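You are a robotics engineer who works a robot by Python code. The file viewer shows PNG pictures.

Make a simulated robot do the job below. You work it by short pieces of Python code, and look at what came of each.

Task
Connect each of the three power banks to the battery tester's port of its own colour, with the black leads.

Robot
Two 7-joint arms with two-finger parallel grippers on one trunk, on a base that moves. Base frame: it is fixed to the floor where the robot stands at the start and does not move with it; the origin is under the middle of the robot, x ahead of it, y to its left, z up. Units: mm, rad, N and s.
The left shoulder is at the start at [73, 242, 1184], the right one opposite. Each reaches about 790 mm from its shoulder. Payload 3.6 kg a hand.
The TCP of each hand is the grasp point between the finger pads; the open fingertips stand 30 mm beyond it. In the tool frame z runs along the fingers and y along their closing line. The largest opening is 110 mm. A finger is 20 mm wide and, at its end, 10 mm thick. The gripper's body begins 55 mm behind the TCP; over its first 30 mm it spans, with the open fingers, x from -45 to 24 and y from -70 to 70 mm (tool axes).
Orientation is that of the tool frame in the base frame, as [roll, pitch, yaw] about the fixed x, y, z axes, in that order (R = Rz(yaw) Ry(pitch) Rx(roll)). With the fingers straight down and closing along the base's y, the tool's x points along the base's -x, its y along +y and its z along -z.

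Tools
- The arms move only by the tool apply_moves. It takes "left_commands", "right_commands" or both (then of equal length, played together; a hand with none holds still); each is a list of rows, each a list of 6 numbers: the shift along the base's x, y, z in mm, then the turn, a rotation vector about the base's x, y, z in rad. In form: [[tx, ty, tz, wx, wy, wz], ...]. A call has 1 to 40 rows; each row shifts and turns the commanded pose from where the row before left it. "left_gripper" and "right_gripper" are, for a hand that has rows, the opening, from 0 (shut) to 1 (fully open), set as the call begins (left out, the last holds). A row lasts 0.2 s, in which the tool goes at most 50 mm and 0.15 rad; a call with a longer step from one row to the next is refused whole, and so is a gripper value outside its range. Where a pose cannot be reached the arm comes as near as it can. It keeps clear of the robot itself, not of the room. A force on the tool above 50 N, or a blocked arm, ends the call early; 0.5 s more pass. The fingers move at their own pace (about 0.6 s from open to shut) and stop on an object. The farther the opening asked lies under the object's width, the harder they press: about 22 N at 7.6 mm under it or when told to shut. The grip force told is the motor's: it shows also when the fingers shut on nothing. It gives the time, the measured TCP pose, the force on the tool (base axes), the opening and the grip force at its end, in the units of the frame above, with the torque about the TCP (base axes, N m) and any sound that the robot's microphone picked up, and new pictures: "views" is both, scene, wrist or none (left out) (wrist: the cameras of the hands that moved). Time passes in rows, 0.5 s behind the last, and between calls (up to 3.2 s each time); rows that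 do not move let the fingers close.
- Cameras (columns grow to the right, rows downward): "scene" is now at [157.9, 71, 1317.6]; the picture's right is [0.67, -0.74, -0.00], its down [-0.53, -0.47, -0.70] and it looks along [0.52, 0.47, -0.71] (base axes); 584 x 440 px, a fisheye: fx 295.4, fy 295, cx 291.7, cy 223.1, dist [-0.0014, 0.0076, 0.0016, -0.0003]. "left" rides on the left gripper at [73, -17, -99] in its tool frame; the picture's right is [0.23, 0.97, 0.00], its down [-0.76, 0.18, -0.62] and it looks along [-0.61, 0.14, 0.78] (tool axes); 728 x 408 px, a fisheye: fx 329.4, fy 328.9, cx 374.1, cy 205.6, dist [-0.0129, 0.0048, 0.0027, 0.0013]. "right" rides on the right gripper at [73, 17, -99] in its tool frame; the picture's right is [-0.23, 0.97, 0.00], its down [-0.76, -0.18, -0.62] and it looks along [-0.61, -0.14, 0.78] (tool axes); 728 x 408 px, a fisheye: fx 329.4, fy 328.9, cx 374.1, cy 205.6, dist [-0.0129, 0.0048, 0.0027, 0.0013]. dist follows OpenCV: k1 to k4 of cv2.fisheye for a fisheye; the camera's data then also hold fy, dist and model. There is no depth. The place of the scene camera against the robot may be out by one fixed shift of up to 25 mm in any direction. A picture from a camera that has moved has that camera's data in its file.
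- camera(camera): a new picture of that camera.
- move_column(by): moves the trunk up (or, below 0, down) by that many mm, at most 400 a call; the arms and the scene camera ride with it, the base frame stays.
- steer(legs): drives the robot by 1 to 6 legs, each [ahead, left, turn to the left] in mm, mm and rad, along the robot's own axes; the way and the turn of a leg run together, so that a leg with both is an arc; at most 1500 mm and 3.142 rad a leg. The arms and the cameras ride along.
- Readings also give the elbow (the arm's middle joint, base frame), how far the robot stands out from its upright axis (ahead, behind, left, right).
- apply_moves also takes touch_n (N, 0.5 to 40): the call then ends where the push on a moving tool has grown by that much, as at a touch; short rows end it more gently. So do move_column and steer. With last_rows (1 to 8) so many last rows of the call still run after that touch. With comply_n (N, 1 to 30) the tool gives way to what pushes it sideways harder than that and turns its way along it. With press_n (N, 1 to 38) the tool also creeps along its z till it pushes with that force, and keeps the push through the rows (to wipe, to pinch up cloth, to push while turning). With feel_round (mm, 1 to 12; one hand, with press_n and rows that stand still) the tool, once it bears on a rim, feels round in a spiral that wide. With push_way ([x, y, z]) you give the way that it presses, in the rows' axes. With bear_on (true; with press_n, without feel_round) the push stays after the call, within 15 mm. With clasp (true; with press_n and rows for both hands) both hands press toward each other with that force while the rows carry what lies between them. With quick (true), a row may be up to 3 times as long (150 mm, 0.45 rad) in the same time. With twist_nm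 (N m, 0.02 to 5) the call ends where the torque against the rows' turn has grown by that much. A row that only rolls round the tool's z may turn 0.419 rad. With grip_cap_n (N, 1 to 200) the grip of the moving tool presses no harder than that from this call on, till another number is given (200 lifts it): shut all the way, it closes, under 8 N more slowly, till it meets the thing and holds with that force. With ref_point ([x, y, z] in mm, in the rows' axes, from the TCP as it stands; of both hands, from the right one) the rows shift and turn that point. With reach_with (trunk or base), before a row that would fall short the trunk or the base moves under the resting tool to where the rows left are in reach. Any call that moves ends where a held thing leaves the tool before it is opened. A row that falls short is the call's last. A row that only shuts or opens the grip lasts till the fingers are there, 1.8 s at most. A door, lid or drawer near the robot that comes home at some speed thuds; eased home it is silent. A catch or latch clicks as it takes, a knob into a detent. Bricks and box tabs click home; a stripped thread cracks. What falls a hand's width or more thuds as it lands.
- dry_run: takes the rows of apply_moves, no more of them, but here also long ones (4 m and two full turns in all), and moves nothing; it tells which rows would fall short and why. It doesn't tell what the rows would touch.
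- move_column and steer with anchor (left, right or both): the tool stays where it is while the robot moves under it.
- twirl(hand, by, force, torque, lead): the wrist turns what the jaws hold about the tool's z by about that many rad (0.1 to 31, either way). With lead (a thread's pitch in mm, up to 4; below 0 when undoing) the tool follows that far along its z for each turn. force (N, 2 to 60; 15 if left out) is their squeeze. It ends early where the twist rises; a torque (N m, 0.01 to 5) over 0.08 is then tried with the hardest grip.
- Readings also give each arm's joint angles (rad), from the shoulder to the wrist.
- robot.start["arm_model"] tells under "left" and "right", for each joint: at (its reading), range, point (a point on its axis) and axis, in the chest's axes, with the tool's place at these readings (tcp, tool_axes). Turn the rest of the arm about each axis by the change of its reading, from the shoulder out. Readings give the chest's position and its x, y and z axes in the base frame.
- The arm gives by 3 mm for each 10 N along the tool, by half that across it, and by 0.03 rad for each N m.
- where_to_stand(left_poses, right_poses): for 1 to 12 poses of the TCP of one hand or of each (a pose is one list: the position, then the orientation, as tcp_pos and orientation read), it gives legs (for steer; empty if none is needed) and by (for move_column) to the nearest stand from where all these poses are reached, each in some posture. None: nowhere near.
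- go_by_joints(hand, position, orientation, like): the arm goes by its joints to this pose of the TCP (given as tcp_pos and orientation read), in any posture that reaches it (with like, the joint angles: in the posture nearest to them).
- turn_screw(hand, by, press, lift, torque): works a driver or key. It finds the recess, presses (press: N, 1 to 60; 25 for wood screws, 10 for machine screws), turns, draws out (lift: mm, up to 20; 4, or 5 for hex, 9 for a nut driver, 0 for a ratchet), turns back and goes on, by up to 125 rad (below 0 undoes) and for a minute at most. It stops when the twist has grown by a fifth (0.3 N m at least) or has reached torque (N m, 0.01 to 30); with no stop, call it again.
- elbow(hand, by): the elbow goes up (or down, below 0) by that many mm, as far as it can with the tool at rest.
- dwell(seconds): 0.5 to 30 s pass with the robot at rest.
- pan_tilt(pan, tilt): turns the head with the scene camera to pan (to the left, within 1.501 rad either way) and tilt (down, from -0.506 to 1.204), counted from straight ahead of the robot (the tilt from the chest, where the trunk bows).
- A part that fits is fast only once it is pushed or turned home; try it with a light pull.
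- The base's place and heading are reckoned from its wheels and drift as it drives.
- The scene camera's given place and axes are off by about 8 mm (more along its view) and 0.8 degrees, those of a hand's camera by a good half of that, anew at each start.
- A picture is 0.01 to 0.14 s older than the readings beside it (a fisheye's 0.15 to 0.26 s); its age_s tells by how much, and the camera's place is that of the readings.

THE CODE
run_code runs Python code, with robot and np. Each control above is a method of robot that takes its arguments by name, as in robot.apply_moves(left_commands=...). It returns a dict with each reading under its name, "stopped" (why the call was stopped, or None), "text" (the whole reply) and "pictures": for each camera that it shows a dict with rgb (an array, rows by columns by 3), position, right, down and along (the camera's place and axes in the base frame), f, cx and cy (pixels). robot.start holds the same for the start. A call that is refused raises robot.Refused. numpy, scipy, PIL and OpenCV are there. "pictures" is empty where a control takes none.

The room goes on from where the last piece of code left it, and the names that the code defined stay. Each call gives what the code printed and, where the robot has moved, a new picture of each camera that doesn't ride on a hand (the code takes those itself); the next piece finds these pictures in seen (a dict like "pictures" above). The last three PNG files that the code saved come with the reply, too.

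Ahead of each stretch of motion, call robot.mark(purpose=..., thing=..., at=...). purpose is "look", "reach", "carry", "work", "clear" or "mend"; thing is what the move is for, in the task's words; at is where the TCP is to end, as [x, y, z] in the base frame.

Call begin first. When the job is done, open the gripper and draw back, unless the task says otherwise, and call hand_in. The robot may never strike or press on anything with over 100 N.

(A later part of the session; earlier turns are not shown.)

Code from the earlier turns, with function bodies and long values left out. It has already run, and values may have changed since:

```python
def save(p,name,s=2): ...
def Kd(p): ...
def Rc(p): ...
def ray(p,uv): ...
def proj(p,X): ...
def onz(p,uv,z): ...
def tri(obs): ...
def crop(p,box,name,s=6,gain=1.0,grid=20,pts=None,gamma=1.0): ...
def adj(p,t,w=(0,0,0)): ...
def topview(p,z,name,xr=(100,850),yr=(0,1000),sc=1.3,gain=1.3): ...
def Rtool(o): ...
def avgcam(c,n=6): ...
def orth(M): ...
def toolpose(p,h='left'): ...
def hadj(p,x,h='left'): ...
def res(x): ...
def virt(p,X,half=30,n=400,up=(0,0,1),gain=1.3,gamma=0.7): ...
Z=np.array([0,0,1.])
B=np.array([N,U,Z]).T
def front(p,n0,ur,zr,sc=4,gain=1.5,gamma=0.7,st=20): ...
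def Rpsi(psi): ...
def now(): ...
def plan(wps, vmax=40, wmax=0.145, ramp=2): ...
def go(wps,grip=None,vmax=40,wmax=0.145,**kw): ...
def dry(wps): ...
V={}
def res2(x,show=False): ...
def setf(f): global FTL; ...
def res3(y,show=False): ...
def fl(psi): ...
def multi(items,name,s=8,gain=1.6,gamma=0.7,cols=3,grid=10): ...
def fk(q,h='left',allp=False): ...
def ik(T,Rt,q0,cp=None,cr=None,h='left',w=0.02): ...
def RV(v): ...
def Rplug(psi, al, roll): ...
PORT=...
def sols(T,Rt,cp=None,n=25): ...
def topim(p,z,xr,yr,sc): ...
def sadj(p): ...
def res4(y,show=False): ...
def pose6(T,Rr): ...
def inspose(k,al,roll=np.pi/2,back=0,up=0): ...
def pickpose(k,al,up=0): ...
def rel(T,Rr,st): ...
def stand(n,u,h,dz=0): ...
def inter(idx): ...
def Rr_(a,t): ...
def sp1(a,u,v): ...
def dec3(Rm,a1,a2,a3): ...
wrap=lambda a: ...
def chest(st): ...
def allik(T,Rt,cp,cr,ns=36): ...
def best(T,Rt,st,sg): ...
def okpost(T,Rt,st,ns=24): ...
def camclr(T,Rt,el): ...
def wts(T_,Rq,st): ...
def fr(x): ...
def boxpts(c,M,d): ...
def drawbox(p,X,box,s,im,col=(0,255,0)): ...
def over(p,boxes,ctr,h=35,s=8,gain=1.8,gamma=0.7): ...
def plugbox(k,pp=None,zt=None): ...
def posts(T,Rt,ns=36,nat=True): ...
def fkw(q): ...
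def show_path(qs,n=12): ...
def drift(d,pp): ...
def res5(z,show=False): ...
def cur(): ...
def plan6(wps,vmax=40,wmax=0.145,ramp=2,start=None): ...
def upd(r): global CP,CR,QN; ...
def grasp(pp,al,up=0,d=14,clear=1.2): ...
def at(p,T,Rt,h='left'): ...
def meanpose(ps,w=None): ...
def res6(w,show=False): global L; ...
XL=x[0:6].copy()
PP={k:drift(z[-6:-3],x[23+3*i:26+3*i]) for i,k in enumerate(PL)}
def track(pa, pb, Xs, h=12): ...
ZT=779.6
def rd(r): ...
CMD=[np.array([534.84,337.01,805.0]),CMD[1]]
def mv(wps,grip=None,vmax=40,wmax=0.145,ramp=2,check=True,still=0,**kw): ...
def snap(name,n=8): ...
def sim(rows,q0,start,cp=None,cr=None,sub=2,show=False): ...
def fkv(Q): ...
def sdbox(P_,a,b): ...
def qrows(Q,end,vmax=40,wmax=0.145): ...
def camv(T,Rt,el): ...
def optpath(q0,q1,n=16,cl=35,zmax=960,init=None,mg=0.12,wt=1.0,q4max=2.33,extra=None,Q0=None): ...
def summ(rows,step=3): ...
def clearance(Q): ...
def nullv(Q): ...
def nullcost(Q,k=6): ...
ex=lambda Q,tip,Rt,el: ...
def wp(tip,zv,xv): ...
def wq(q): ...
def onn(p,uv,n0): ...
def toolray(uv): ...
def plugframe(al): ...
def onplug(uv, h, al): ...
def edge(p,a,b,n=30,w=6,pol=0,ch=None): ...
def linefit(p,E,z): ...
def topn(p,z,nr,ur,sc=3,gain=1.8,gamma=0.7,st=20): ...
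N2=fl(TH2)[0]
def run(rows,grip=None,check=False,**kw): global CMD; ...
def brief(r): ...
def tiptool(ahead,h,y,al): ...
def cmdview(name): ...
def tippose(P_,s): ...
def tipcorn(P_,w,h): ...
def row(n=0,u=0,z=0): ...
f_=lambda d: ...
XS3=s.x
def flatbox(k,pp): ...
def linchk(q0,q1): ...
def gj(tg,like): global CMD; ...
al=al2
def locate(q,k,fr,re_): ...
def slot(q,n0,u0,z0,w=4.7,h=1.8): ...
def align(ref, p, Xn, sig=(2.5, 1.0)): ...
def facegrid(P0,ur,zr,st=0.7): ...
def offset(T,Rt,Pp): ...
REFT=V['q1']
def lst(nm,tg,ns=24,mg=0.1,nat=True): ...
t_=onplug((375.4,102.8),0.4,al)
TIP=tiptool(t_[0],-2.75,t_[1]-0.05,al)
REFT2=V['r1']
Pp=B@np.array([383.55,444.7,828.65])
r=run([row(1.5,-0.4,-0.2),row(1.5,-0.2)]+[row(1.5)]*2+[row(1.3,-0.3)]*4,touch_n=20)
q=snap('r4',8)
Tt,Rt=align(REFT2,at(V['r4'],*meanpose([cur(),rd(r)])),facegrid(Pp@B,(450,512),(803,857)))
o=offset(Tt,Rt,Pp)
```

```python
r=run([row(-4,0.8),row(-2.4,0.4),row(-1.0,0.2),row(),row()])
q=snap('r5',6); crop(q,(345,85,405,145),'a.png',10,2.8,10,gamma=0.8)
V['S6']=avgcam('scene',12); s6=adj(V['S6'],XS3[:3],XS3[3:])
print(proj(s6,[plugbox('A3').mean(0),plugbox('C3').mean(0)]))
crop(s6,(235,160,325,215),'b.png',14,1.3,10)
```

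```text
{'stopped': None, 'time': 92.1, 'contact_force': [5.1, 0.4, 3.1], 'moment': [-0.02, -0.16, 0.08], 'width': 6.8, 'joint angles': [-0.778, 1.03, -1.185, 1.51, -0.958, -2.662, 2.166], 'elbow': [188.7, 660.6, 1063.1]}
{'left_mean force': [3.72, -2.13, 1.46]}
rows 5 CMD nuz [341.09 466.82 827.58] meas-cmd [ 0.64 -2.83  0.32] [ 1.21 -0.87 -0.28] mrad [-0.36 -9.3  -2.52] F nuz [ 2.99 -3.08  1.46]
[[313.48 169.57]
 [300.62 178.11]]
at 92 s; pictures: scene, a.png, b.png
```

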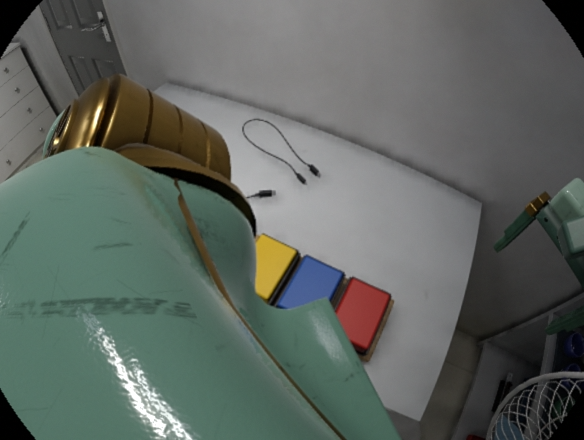

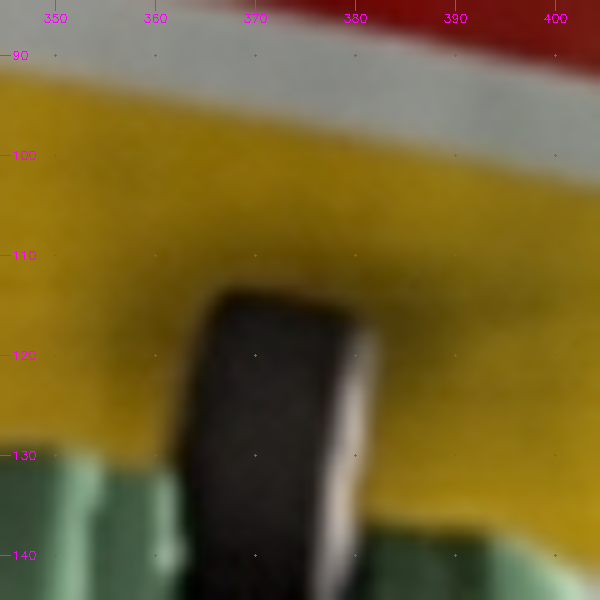

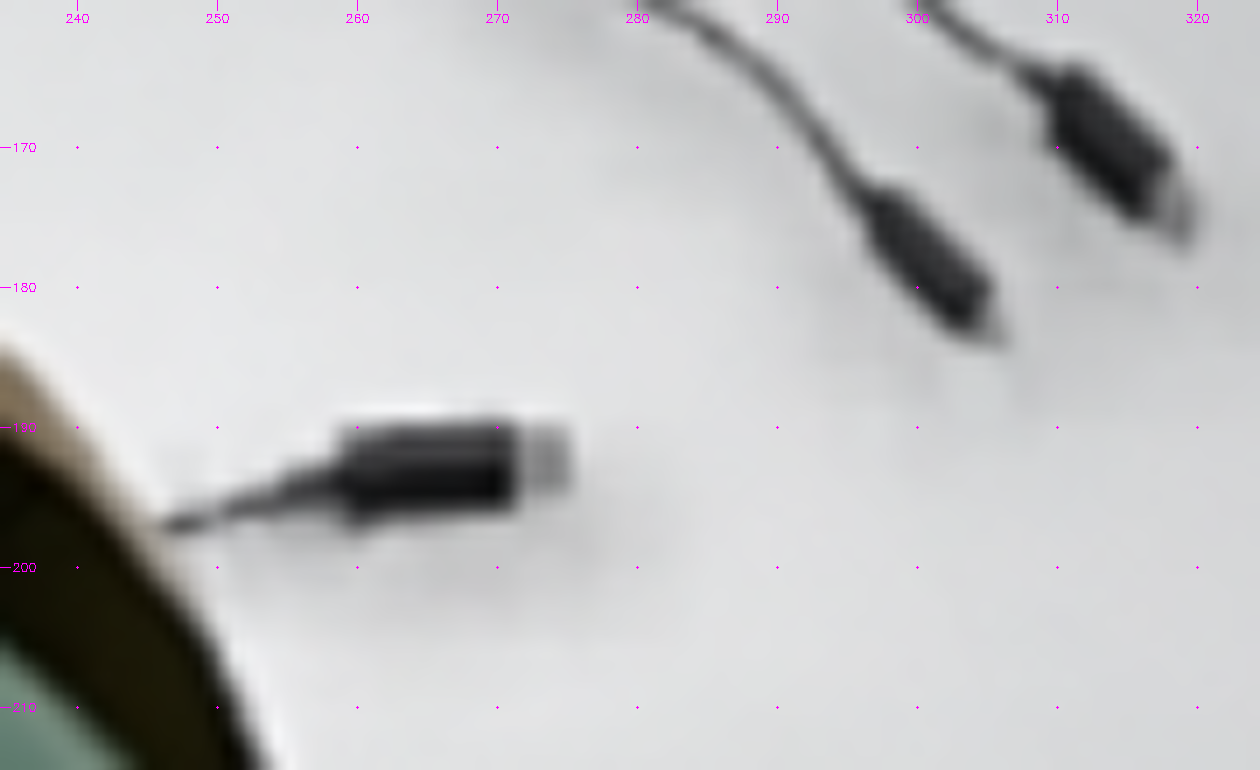

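```python
c=onz(s6,(265.2,193.1),ZT+7.5); a=onz(s6,(275,192.3),ZT+7.5); b=onz(s6,(255.5,194.5),ZT+7.5); ps=np.arctan2(*(a-b)[1::-1]); print(c,c@B,ps,fl(ps)[0]@B,onz(s6,(246.5,197),ZT+5)@B)
PP['A2']=np.r_[c[:2],ps]
# finer hand model (tool frame): surface points
def boxsurf(a,b,st=6):
    g=np.stack(np.meshgrid(*[np.linspace(i,j,max(2,int((j-i)/st)+1)) for i,j in zip(a,b)]),-1).reshape(-1,3)
    return g[(np.isclose(g,a)|np.isclose(g,b)).any(1)]
th_=np.linspace(0,2*np.pi,24,endpoint=False)
cyl=lambda r,z0,z1: np.array([[r*np.cos(t),r*np.sin(t),z] for t in th_ for z in np.linspace(z0,z1,6)])
PARTS={'rail':boxsurf((-24,-56,-77),(24,56,-55)),'housing':boxsurf((-26,-53,-112),(26,53,-76)),'bump':boxsurf((-45,-20,-112),(-24,20,-62)),'flange':cyl(36,-150,-112),'wrist':cyl(55,-235,-150),'cam':boxsurf((62,-40,-133),(104,2,-92))}
def fine(T,Rt):
    o={}
    for k,P_ in PARTS.items():
        Pn=(T+P_@Rt.T)@B
        o[k]=int(np.minimum.reduce([sdbox(Pn,(325,-80,740),(850,1030,780)),sdbox(Pn,(380,55,700),(502,535,800)),sdbox(Pn,(384,70,700),(496,340,843)),sdbox(Pn,(382,365,700),(490,526,861)),850-Pn[:,0]]).min())
    return o
for ad in (50,52,55): print(ad,fine(*grasp(PP['A2'],np.radians(ad),0,17)),fine(*inspose('Byel',np.radians(ad),back=4)))
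lst('A2',grasp(PP['A2'],np.radians(53),0,16),nat=False)
```

```text
[471.14 552.08 787.1 ] [605.36 400.38 787.1 ] -0.6440385258511245 [ 0.6 -0.8  0. ] [577.36 432.53 784.6 ]
50 {'rail': 9, 'housing': -1, 'bump': 14, 'flange': 13, 'wrist': 6, 'cam': 95} {'rail': 5, 'housing': 19, 'bump': 48, 'flange': 51, 'wrist': 64, 'cam': 4}
52 {'rail': 8, 'housing': -5, 'bump': 13, 'flange': 9, 'wrist': 0, 'cam': 92} {'rail': 7, 'housing': 22, 'bump': 49, 'flange': 54, 'wrist': 70, 'cam': 4}
55 {'rail': 7, 'housing': -8, 'bump': 11, 'flange': 3, 'wrist': 0, 'cam': 87} {'rail': 11, 'housing': 27, 'bump': 50, 'flange': 60, 'wrist': 77, 'cam': 4}
A2 0.12 [ 1.27  1.91 -2.45  1.89 -1.88 -0.72  0.15] [ 438.  589. 1200.] 115 -7.0
A2 0.55 [ 0.65  1.77 -2.02  1.89 -1.57 -0.96  0.1 ] [ 490.  562. 1210.] 115 -7.0
A2 0.62 [-0.42  1.77 -1.13  1.89 -1.32 -1.22  0.14] [ 537.  527. 1208.] 110 -7.0
A2 0.11 [-1.04  1.9  -0.69  1.89 -1.08 -1.49  0.23] [ 575.  485. 1194.] 101 -7.0
A2 0.1 [-1.05  0.57  0.69  1.89  2.3  -0.67  1.82] [ 253.  581. 1071.] 115 -7.0
A2 0.25 [-0.9   0.41  0.78  1.89  2.11 -0.91  2.03] [ 229.  552. 1027.] 115 -7.0
A2 0.42 [-0.74  0.28  0.89  1.89  2.01 -1.17  2.17] [217. 513. 983.] 115 -7.0
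A2 0.56 [-0.57  0.16  1.01  1.89  1.95 -1.44  2.27] [219. 470. 944.] 115 -7.0
A2 0.46 [-0.38  0.06  1.16  1.89  1.93 -1.72  2.36] [234. 424. 911.] 115 -7.0
A2 0.24 [ 2.73  1.37  2.01  1.89 -1.32 -1.22  0.14] [ 537.  527. 1208.] 110 -7.0
A2 0.12 [ 2.1   1.24  2.45  1.89 -1.08 -1.49  0.23] [ 575.  485. 1194.] 101 -7.0
A2 0.27 [ 0.65  1.77 -2.02  1.89  1.06  0.96  2.73] [ 490.  562. 1210.] 115 -7.0
A2 0.4 [-0.42  1.77 -1.13  1.89  1.15  1.22  2.6 ] [ 537.  527. 1208.] 110 -7.0
A2 0.11 [-1.04  1.9  -0.69  1.89  1.2   1.49  2.5 ] [ 575.  485. 1194.] 101 -7.0
A2 0.1 [-1.05  0.57  0.69  1.89 -1.19  0.67 -1.67] [ 253.  581. 1071.] 115 -7.0
A2 0.25 [-0.9   0.41  0.78  1.89 -1.51  0.91 -1.59] [ 229.  552. 1027.] 115 -7.0
A2 0.42 [-0.74  0.28  0.89  1.89 -1.77  1.17 -1.61] [217. 513. 983.] 115 -7.0
A2 0.56 [-0.57  0.16  1.01  1.89 -2.01  1.44 -1.7 ] [219. 470. 944.] 115 -7.0
A2 0.46 [-0.38  0.06  1.16  1.89 -2.26  1.72 -1.83] [234. 424. 911.] 115 -7.0
A2 0.24 [2.73 1.37 2.01 1.89 1.15 1.22 2.6 ] [ 537.  527. 1208.] 110 -7.0
A2 0.12 [2.1  1.24 2.45 1.89 1.2  1.49 2.5 ] [ 575.  485. 1194.] 101 -7.0
at 92 s; pictures: none, as the robot has not moved
```

```python
p=robot.camera(camera='scene')['pictures']['scene']
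from PIL import Image
Image.fromarray(p['rgb']).resize((1168,880),Image.LANCZOS).save('s.png')
p=robot.camera(camera='left')['pictures']['left']
Image.fromarray(p['rgb']).resize((1456,816),Image.LANCZOS).save('l.png')
```

```text
at 92 s; pictures: s.png, l.png
```

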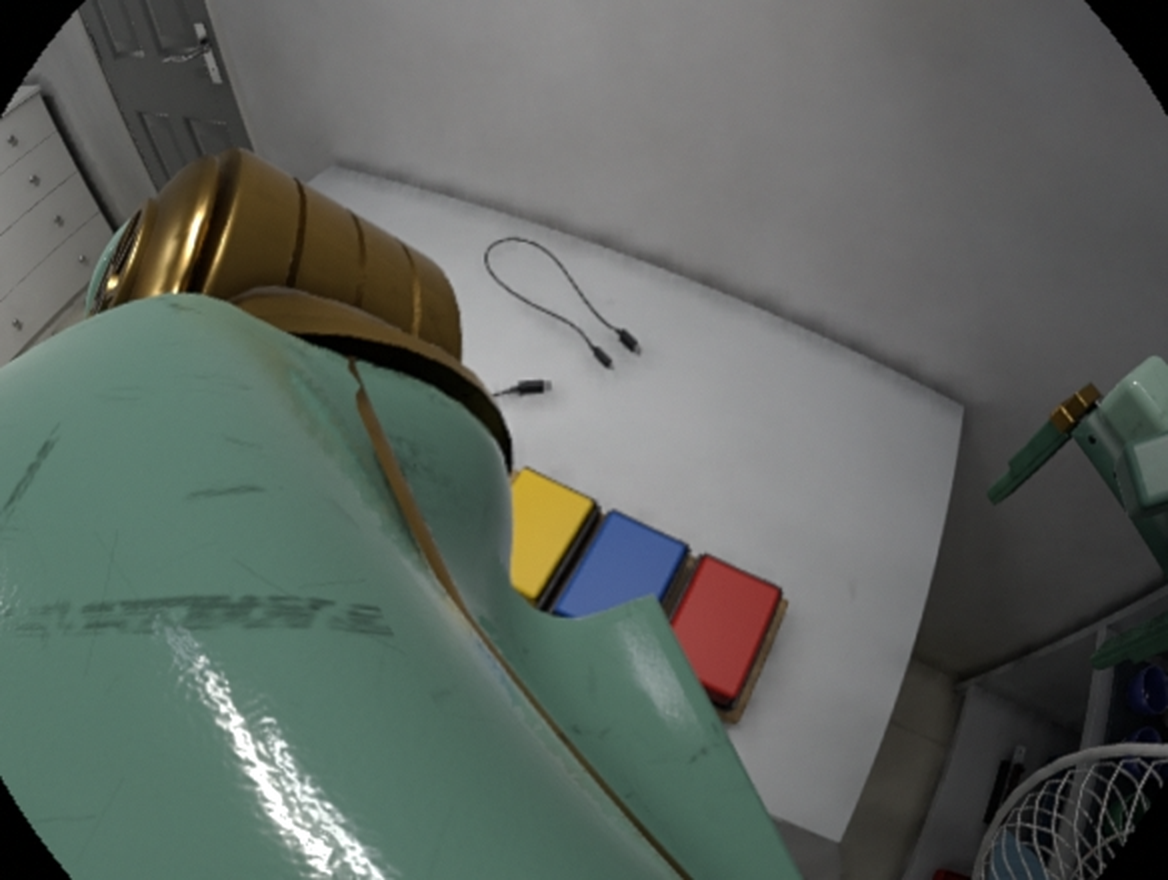

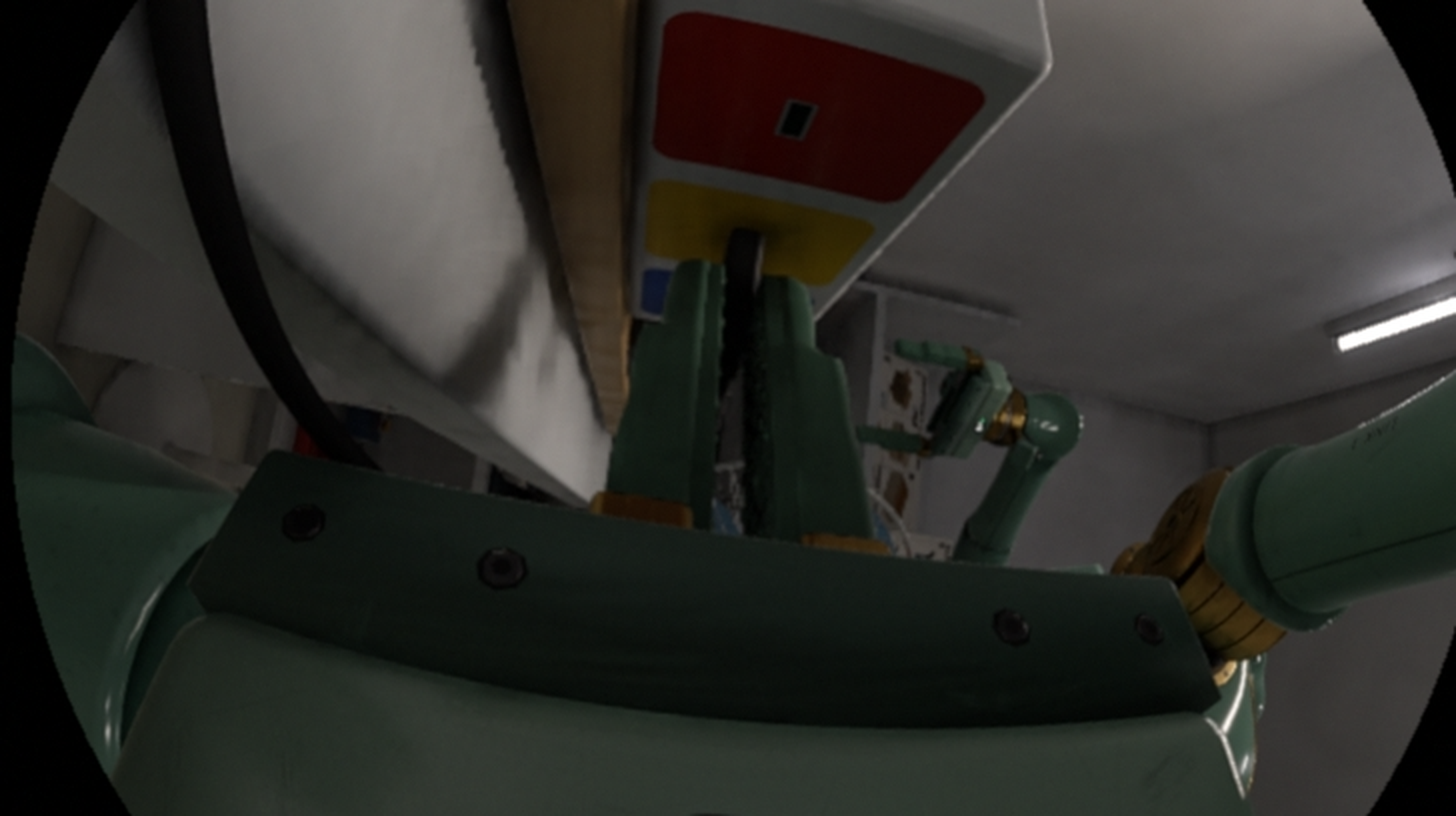

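```python
print({k:(v.min(0),v.max(0)) for k,v in PARTS.items()})
for a in (52,54):
  for dps in (0,-0.1,-0.15,-0.2,-0.25,-0.3):
    pp=PP['A2']+[0,0,dps]
    print(a,dps,fine(*grasp(pp,np.radians(a),0,16,0.8)))
print(list(V.keys()))
ps=avgcam('scene',8); q=adj(ps,XS3[:3],XS3[3:])
Image.fromarray(topn(q,785,(480,860),(300,700),sc=2.5,gain=1.0,gamma=1)).save('top.png')
```

```text
{'rail': (array([-24., -56., -77.]), array([ 24.,  56., -55.])), 'housing': (array([ -26.,  -53., -112.]), array([ 26.,  53., -76.])), 'bump': (array([ -45.,  -20., -112.]), array([-24.,  20., -62.])), 'flange': (array([ -36.,  -36., -150.]), array([  36.,   36., -112.])), 'wrist': (array([ -55.,  -55., -235.]), array([  55.,   55., -150.])), 'cam': (array([  62.,  -40., -133.]), array([104.,   2., -92.]))}
52 0 {'rail': 9, 'housing': -5, 'bump': 13, 'flange': 10, 'wrist': 0, 'cam': 92}
52 -0.1 {'rail': 14, 'housing': 2, 'bump': 24, 'flange': 18, 'wrist': 7, 'cam': 96}
52 -0.15 {'rail': 17, 'housing': 6, 'bump': 29, 'flange': 23, 'wrist': 8, 'cam': 99}
52 -0.2 {'rail': 20, 'housing': 11, 'bump': 29, 'flange': 29, 'wrist': 14, 'cam': 101}
52 -0.25 {'rail': 24, 'housing': 16, 'bump': 29, 'flange': 34, 'wrist': 19, 'cam': 103}
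52 -0.3 {'rail': 28, 'housing': 21, 'bump': 29, 'flange': 40, 'wrist': 24, 'cam': 106}
54 0 {'rail': 8, 'housing': -6, 'bump': 12, 'flange': 5, 'wrist': -1, 'cam': 89}
54 -0.1 {'rail': 13, 'housing': 1, 'bump': 23, 'flange': 14, 'wrist': 1, 'cam': 93}
54 -0.15 {'rail': 16, 'housing': 5, 'bump': 26, 'flange': 19, 'wrist': 6, 'cam': 96}
54 -0.2 {'rail': 20, 'housing': 10, 'bump': 26, 'flange': 25, 'wrist': 11, 'cam': 98}
54 -0.25 {'rail': 23, 'housing': 15, 'bump': 26, 'flange': 31, 'wrist': 15, 'cam': 101}
54 -0.3 {'rail': 27, 'housing': 20, 'bump': 26, 'flange': 37, 'wrist': 22, 'cam': 103}
['h1', 'L0', 'R0', 'S0', 't1', 'S1', 'R1', 'S2', 'h2', 'S3', 'h3', 'g1', 'g2', 'g3', 'c1', 'S4', 'c2', 'p1', 'p2', 'p3', 'p4', 'p5', 'p6', 'S5', 'R5', 'p7', 'h4', 'h5', 'h6', 'g4', 'c3', 'q1', 'q2', 'q3', 'q4', 'q5', 'h7', 'g5', 'r1', 'r2', 'r3', 'r4', 'r5', 'S6']
at 92 s; pictures: top.png
```

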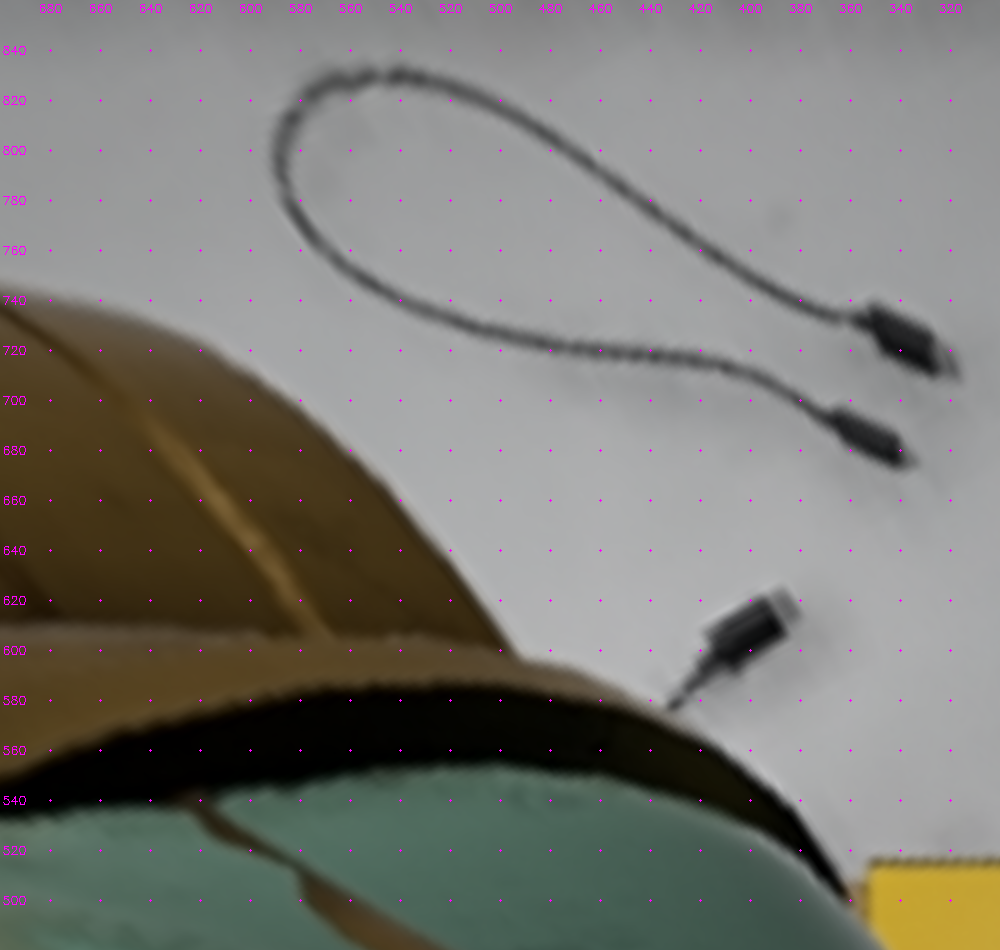

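```python
alA=np.radians(53)
ppA=PP['A2']+[0,0,-0.24]
hov=grasp(ppA,alA,20,16,0.8)
T0,R0=CMD
back=(T0-36*R0[:,2]+4*Z,R0)
W=[back,wp((340,474,893),(.48,-.86,-.2),(.8,.33,.45)),wp((440,455,920),(.25,-.86,-.44),(.45,-.3,.85)),wp((560,420,875),(.25,-.76,-.6),(.2,-.57,.8)),hov]
print(hov[1].T@B)
rows=plan6(W,start=tuple(CMD)); print(len(rows)); summ(rows,2)
T,Rt=CMD
for i,w in enumerate(rows):
    T=T+np.array(w[:3]); Rt=RV(w[3:])@Rt
    if i%2==0: print(i+1,min(fine(T,Rt).values()),end='; ')
```

```text
[[ 0.24 -0.55  0.8 ]
 [-0.92 -0.4  -0.  ]
 [ 0.32 -0.73 -0.6 ]]
19
1 [-0.81  0.99 -1.16  1.46 -0.95 -2.69  2.21] tip [353. 456. 828.] el [ 353.  586. 1064.] z [ 0.76 -0.65 -0.  ] x [0.65 0.76 0.  ] env -11 1 cam 104
3 [-0.9   1.05 -1.17  1.46 -0.95 -2.77  2.16] tip [338. 474. 850.] el [ 362.  592. 1084.] z [ 0.7  -0.71 -0.04] x [0.71 0.69 0.11] env 5 1 cam 98
5 [-0.81  1.23 -1.4   1.58 -1.01 -2.73  1.8 ] tip [338. 474. 877.] el [ 413.  588. 1104.] z [ 0.57 -0.81 -0.13] x [0.8  0.51 0.32] env 13 1 cam 82
7 [-0.71  1.37 -1.58  1.67 -1.15 -2.61  1.41] tip [342. 474. 897.] el [ 451.  578. 1125.] z [ 0.45 -0.87 -0.21] x [0.81 0.3  0.51] env 31 1 cam 65
9 [-0.65  1.52 -1.65  1.76 -1.29 -2.45  1.06] tip [365. 471. 910.] el [ 486.  564. 1155.] z [ 0.36 -0.89 -0.28] x [0.73 0.08 0.68] env 33 0 cam 55
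11 [-0.64  1.7  -1.62  1.86 -1.39 -2.27  0.77] tip [401. 464. 918.] el [ 520.  542. 1192.] z [ 0.28 -0.89 -0.36] x [ 0.59 -0.14  0.8 ] env 40 0 cam 55
13 [-0.64  1.9  -1.53  1.95 -1.43 -2.07  0.52] tip [456. 451. 918.] el [ 551.  508. 1233.] z [ 0.24 -0.85 -0.47] x [ 0.4  -0.35  0.85] env 40 0 cam 65
15 [-0.66  2.05 -1.32  1.98 -1.41 -1.79  0.35] tip [528. 430. 893.] el [ 572.  474. 1260.] z [ 0.24 -0.78 -0.57] x [ 0.24 -0.53  0.82] env 33 0 cam 83
17 [-0.7   2.01 -1.07  1.89 -1.4  -1.52  0.29] tip [588. 410. 844.] el [ 575.  475. 1245.] z [ 0.28 -0.74 -0.61] x [ 0.2  -0.57  0.79] env 21 3 cam 98
19 [-0.75  1.91 -0.91  1.81 -1.43 -1.38  0.28] tip [604. 403. 808.] el [ 567.  493. 1220.] z [ 0.32 -0.73 -0.6 ] x [ 0.24 -0.55  0.8 ] env 8 3 cam 105
max ik err 0.0 min arm clearance 8.0 | every row is in reach
1 8; 3 33; 5 60; 7 66; 9 57; 11 59; 13 62; 15 48; 17 22; 19 18;
at 92 s; pictures: scene
```

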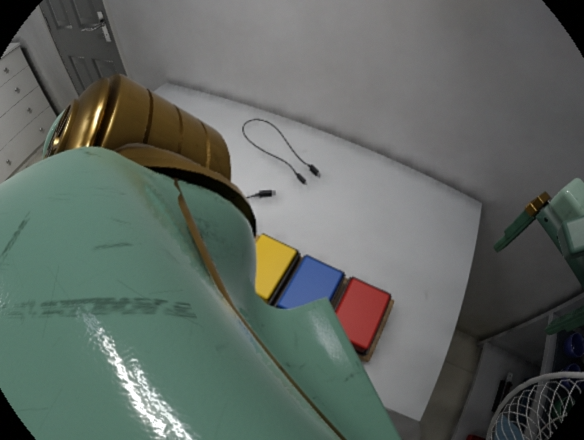

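```python
robot.mark(purpose='clear',thing="narrow plug in the tester's yellow port",at=list(map(float,W[1][0])))
r=run([row(1.2,-0.4,0.2)],grip=25)
T0,R0=CMD
back=(T0-38*R0[:,2]+4*Z,R0); W[0]=back
rows=plan6(W,start=tuple(CMD)); print(len(rows))
p=robot.camera(camera='left')['pictures']['left']; save(p,'l.png')
```

```text
{'stopped': None, 'time': 92.8, 'contact_force': [0.9, -0.1, -0.5], 'moment': [-0.02, 0.0, 0.01], 'width': 24.9, 'joint angles': [-0.78, 1.037, -1.192, 1.522, -0.958, -2.655, 2.159], 'elbow': [189.7, 662.7, 1063.5]}
rows 1 CMD nuz [342.29 466.43 827.78] meas-cmd [-1.35 -2.25  1.87] [-1.83 -0.37  0.02] mrad [2.17 4.14 1.89] F nuz [ 0.84 -0.34 -0.5 ]
19
at 93 s; pictures: scene, l.png
```

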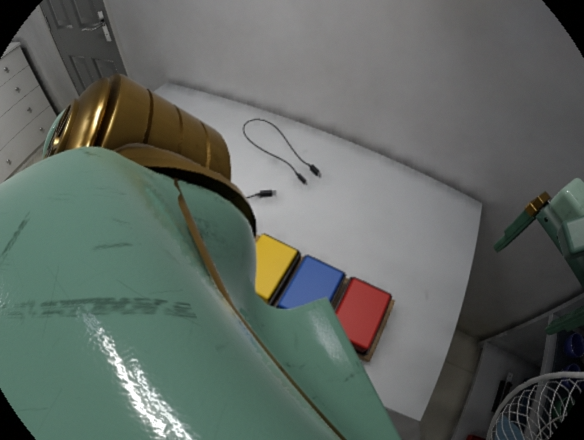

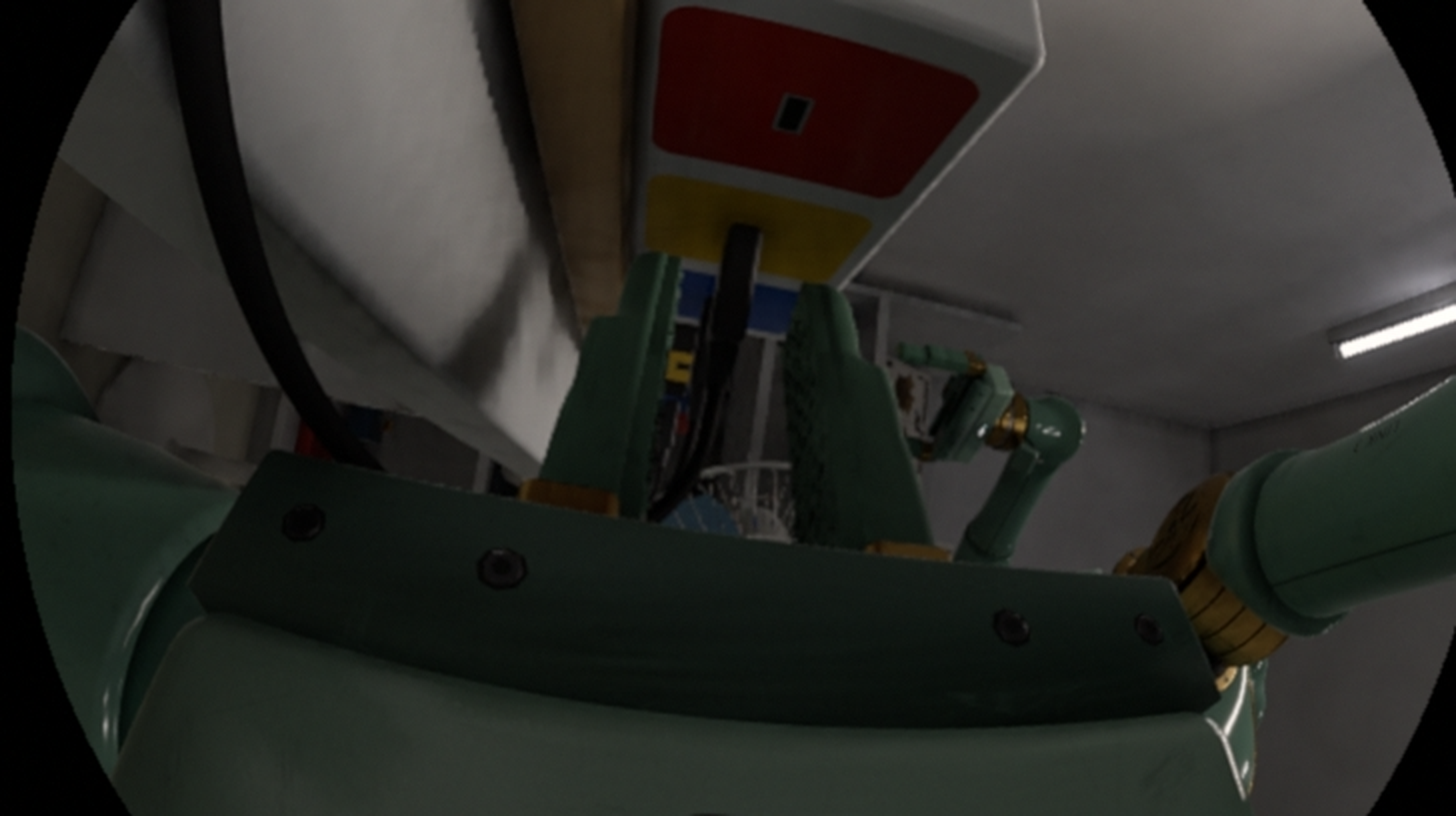

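```python
robot.mark(purpose='reach',thing="wide plug of the second lead",at=list(map(float,hov[0])))
r=run(rows,check=True)
q=snap('h8'); save(q,'l.png')
Image.fromarray(over(q,[plugbox('A2')],np.r_[PP['A2'][:2],ZT+8],h=45,s=10)).save('o.png')
```

```text
{'stopped': None, 'time': 97.3, 'contact_force': [-0.5, -0.3, 0.7], 'moment': [0.01, 0.02, -0.02], 'width': 24.9, 'joint angles': [-0.873, 1.941, -0.84, 1.799, -1.354, -1.459, 0.304], 'elbow': [417.7, 621.1, 1213.0]}
rows 19 CMD nuz [594.9  424.68 826.44] meas-cmd [ 1.4  -2.13 -0.53] [ 1.13 -0.16 -0.34] mrad [-1.87 -3.48  1.13] F nuz [-0.56 -0.15  0.7 ]
at 97 s; pictures: scene, l.png, o.png
```

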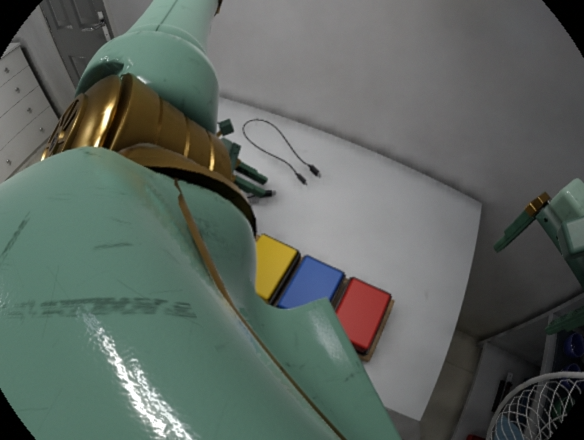

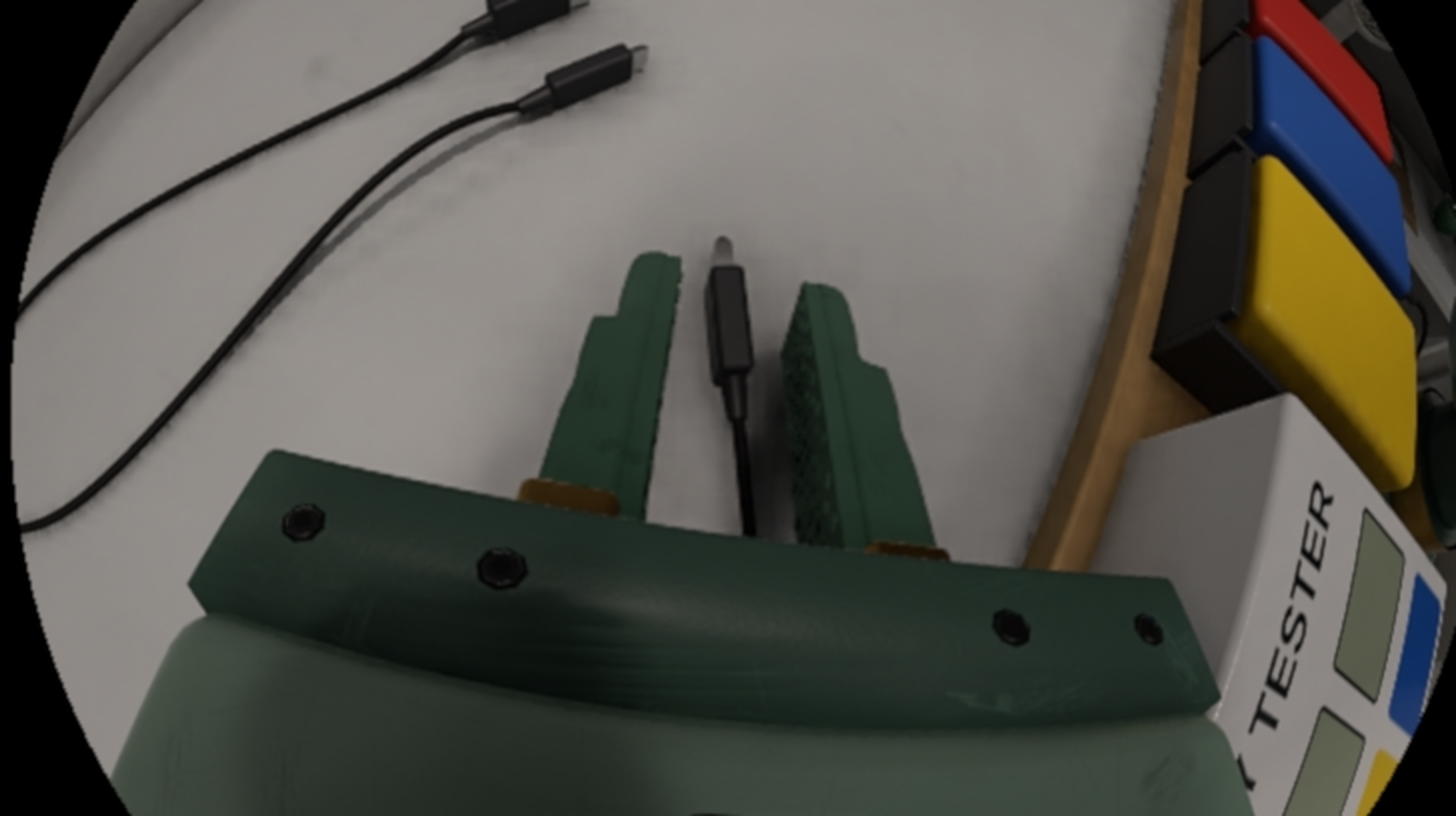

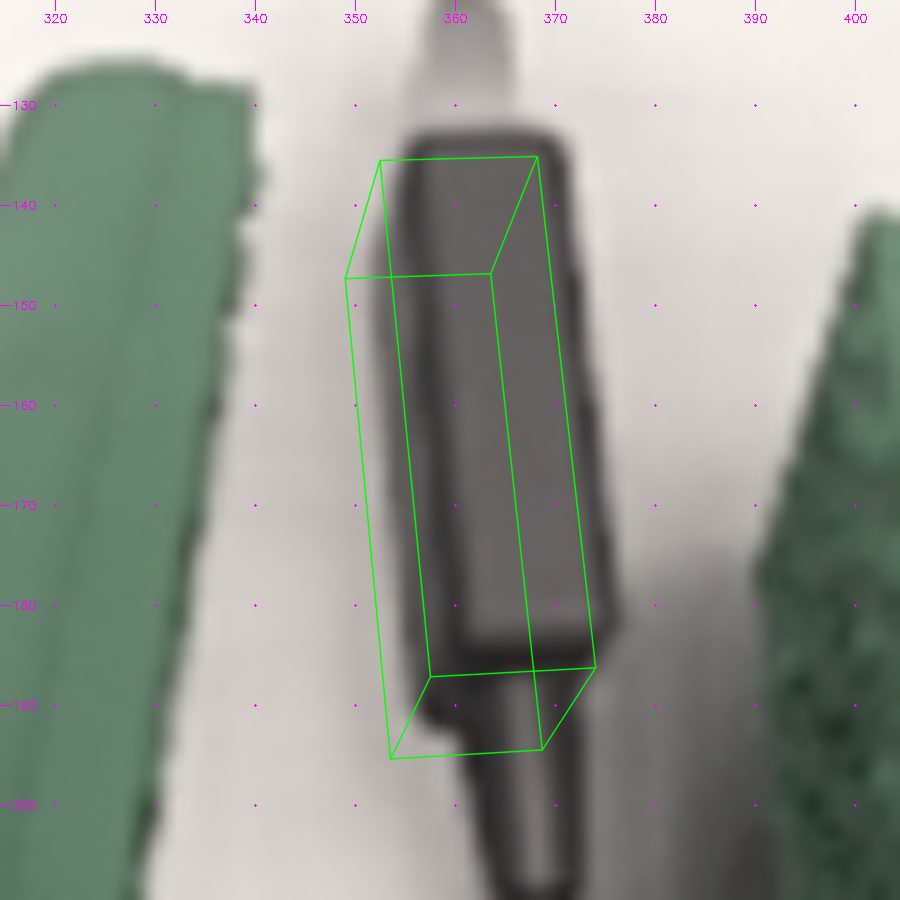

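```python
locate(cmdview('h8'),'A2',(363.3,132.6),(368.3,184))
pp=PP['A2'].copy(); psh=ppA[2]
pp[:2]+=(-5*fl(pp[2])[0]+5*fl(psh)[0])[:2]; pp[2]=psh
g=grasp(pp,alA,0,17,0.8); print(fine(*g))
robot.mark(purpose='reach',thing="wide plug of the second lead",at=list(map(float,g[0])))
r=mv([g],vmax=8,ramp=1,touch_n=4)
if not r['stopped']:
    r=run([[0]*6],grip=0)
q=snap('g6'); save(q,'l.png'); crop(q,(320,70,420,190),'c.png',s=8,gain=1.5,gamma=0.7,grid=10)
```

```text
A2 len 27.2 old [471.14 552.08  -0.64] new [470.69 550.32  -0.66]
{'rail': 21, 'housing': 12, 'bump': 27, 'flange': 29, 'wrist': 15, 'cam': 100}
{'stopped': "stopped in row 4 (left hand): the force on the tool changed by as much as was asked; the commanded pose now lies on the row's line, as far along as the tool got", 'time': 99.1, 'contact_force': [-1.0, 0.3, 3.4], 'moment': [-0.07, 0.01, 0.0], 'width': 25.1, 'joint angles': [-0.817, 1.845, -0.812, 1.758, -1.461, -1.34, 0.267], 'elbow': [398.3, 636.4, 1202.8]}
rows 4 CMD nuz [592.59 423.46 806.44] meas-cmd [ 0.57 -0.98 -0.13] [ 0.62 -0.42  0.06] mrad [-4.55 -4.2   0.4 ] F nuz [-0.88  0.56  3.4 ]
at 99 s; pictures: scene, l.png, c.png
```

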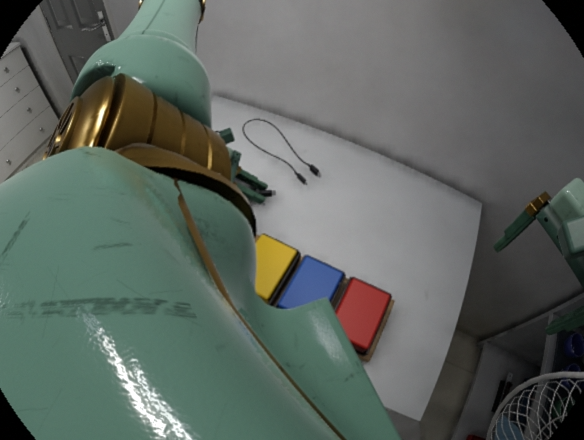

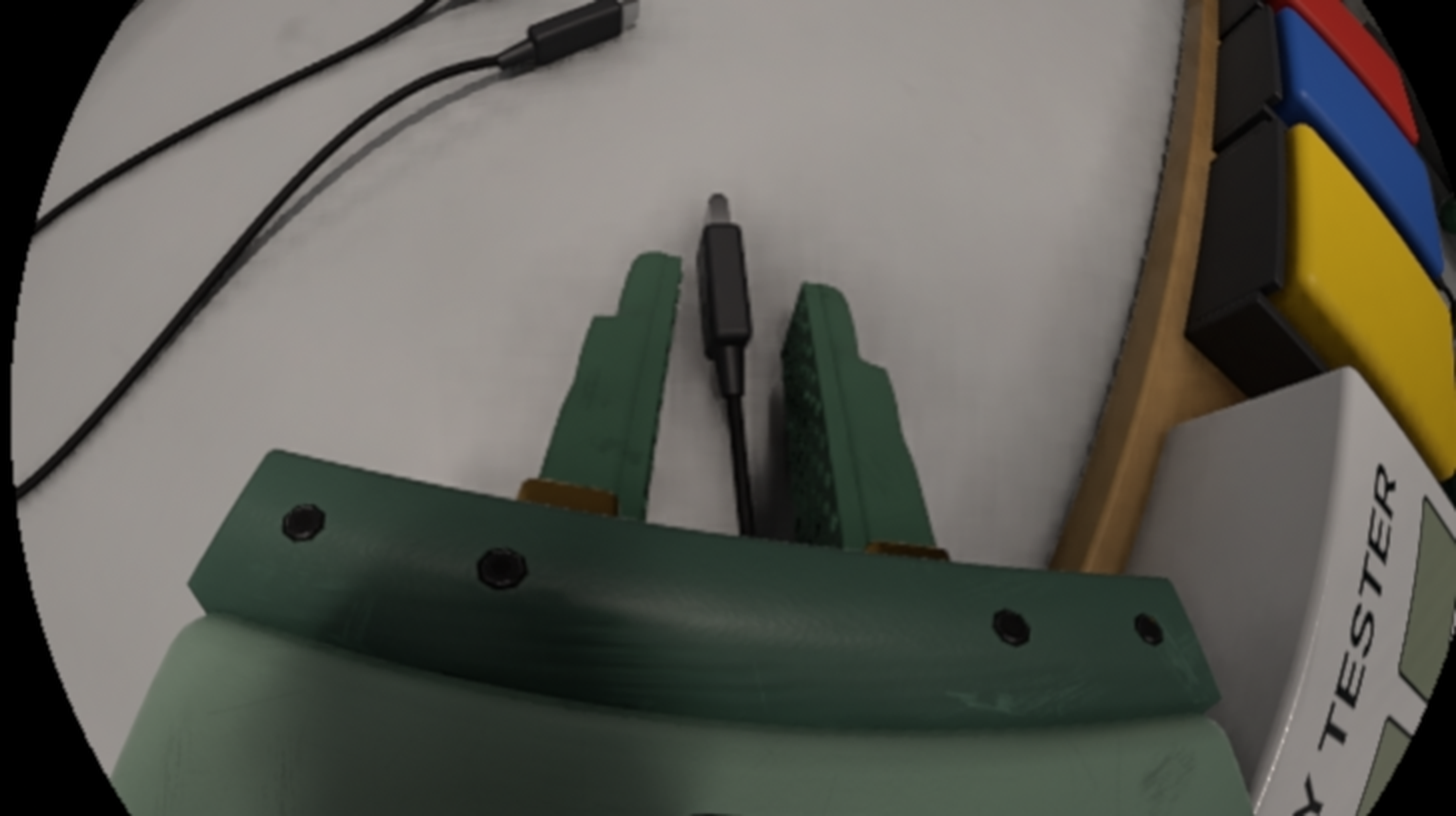

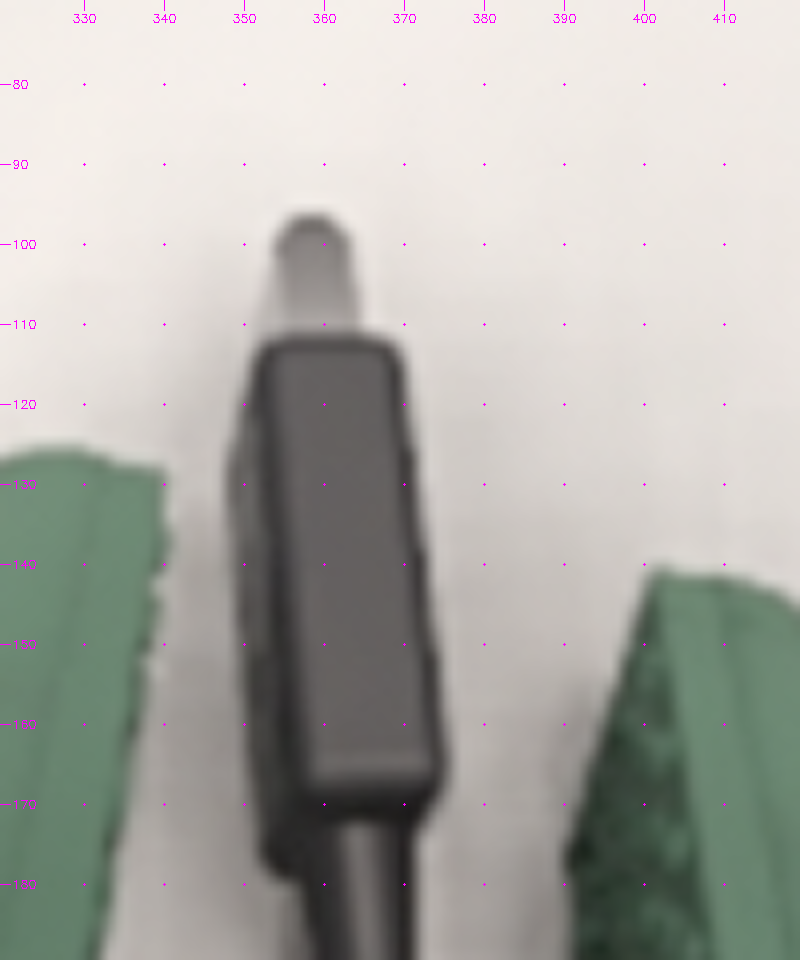

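```python
r=run([[0,0,0.9,0,0,0]],grip=0)
q=snap('g7'); save(q,'l.png'); crop(q,(320,70,420,190),'c.png',s=8,gain=1.5,gamma=0.7,grid=10)
```

```text
{'stopped': None, 'time': 100.2, 'contact_force': [-0.4, 0.1, -0.2], 'moment': [0.04, 0.0, 0.03], 'width': 8.0, 'joint angles': [-0.815, 1.855, -0.822, 1.768, -1.456, -1.34, 0.265], 'elbow': [401.0, 634.4, 1204.5]}
rows 1 CMD nuz [592.59 423.46 807.34] meas-cmd [-1.64 -1.41  0.79] [-1.01  0.77 -0.04] mrad [2.38 2.31 0.55] F nuz [-0.36  0.21 -0.2 ]
at 100 s; pictures: scene, l.png, c.png
```

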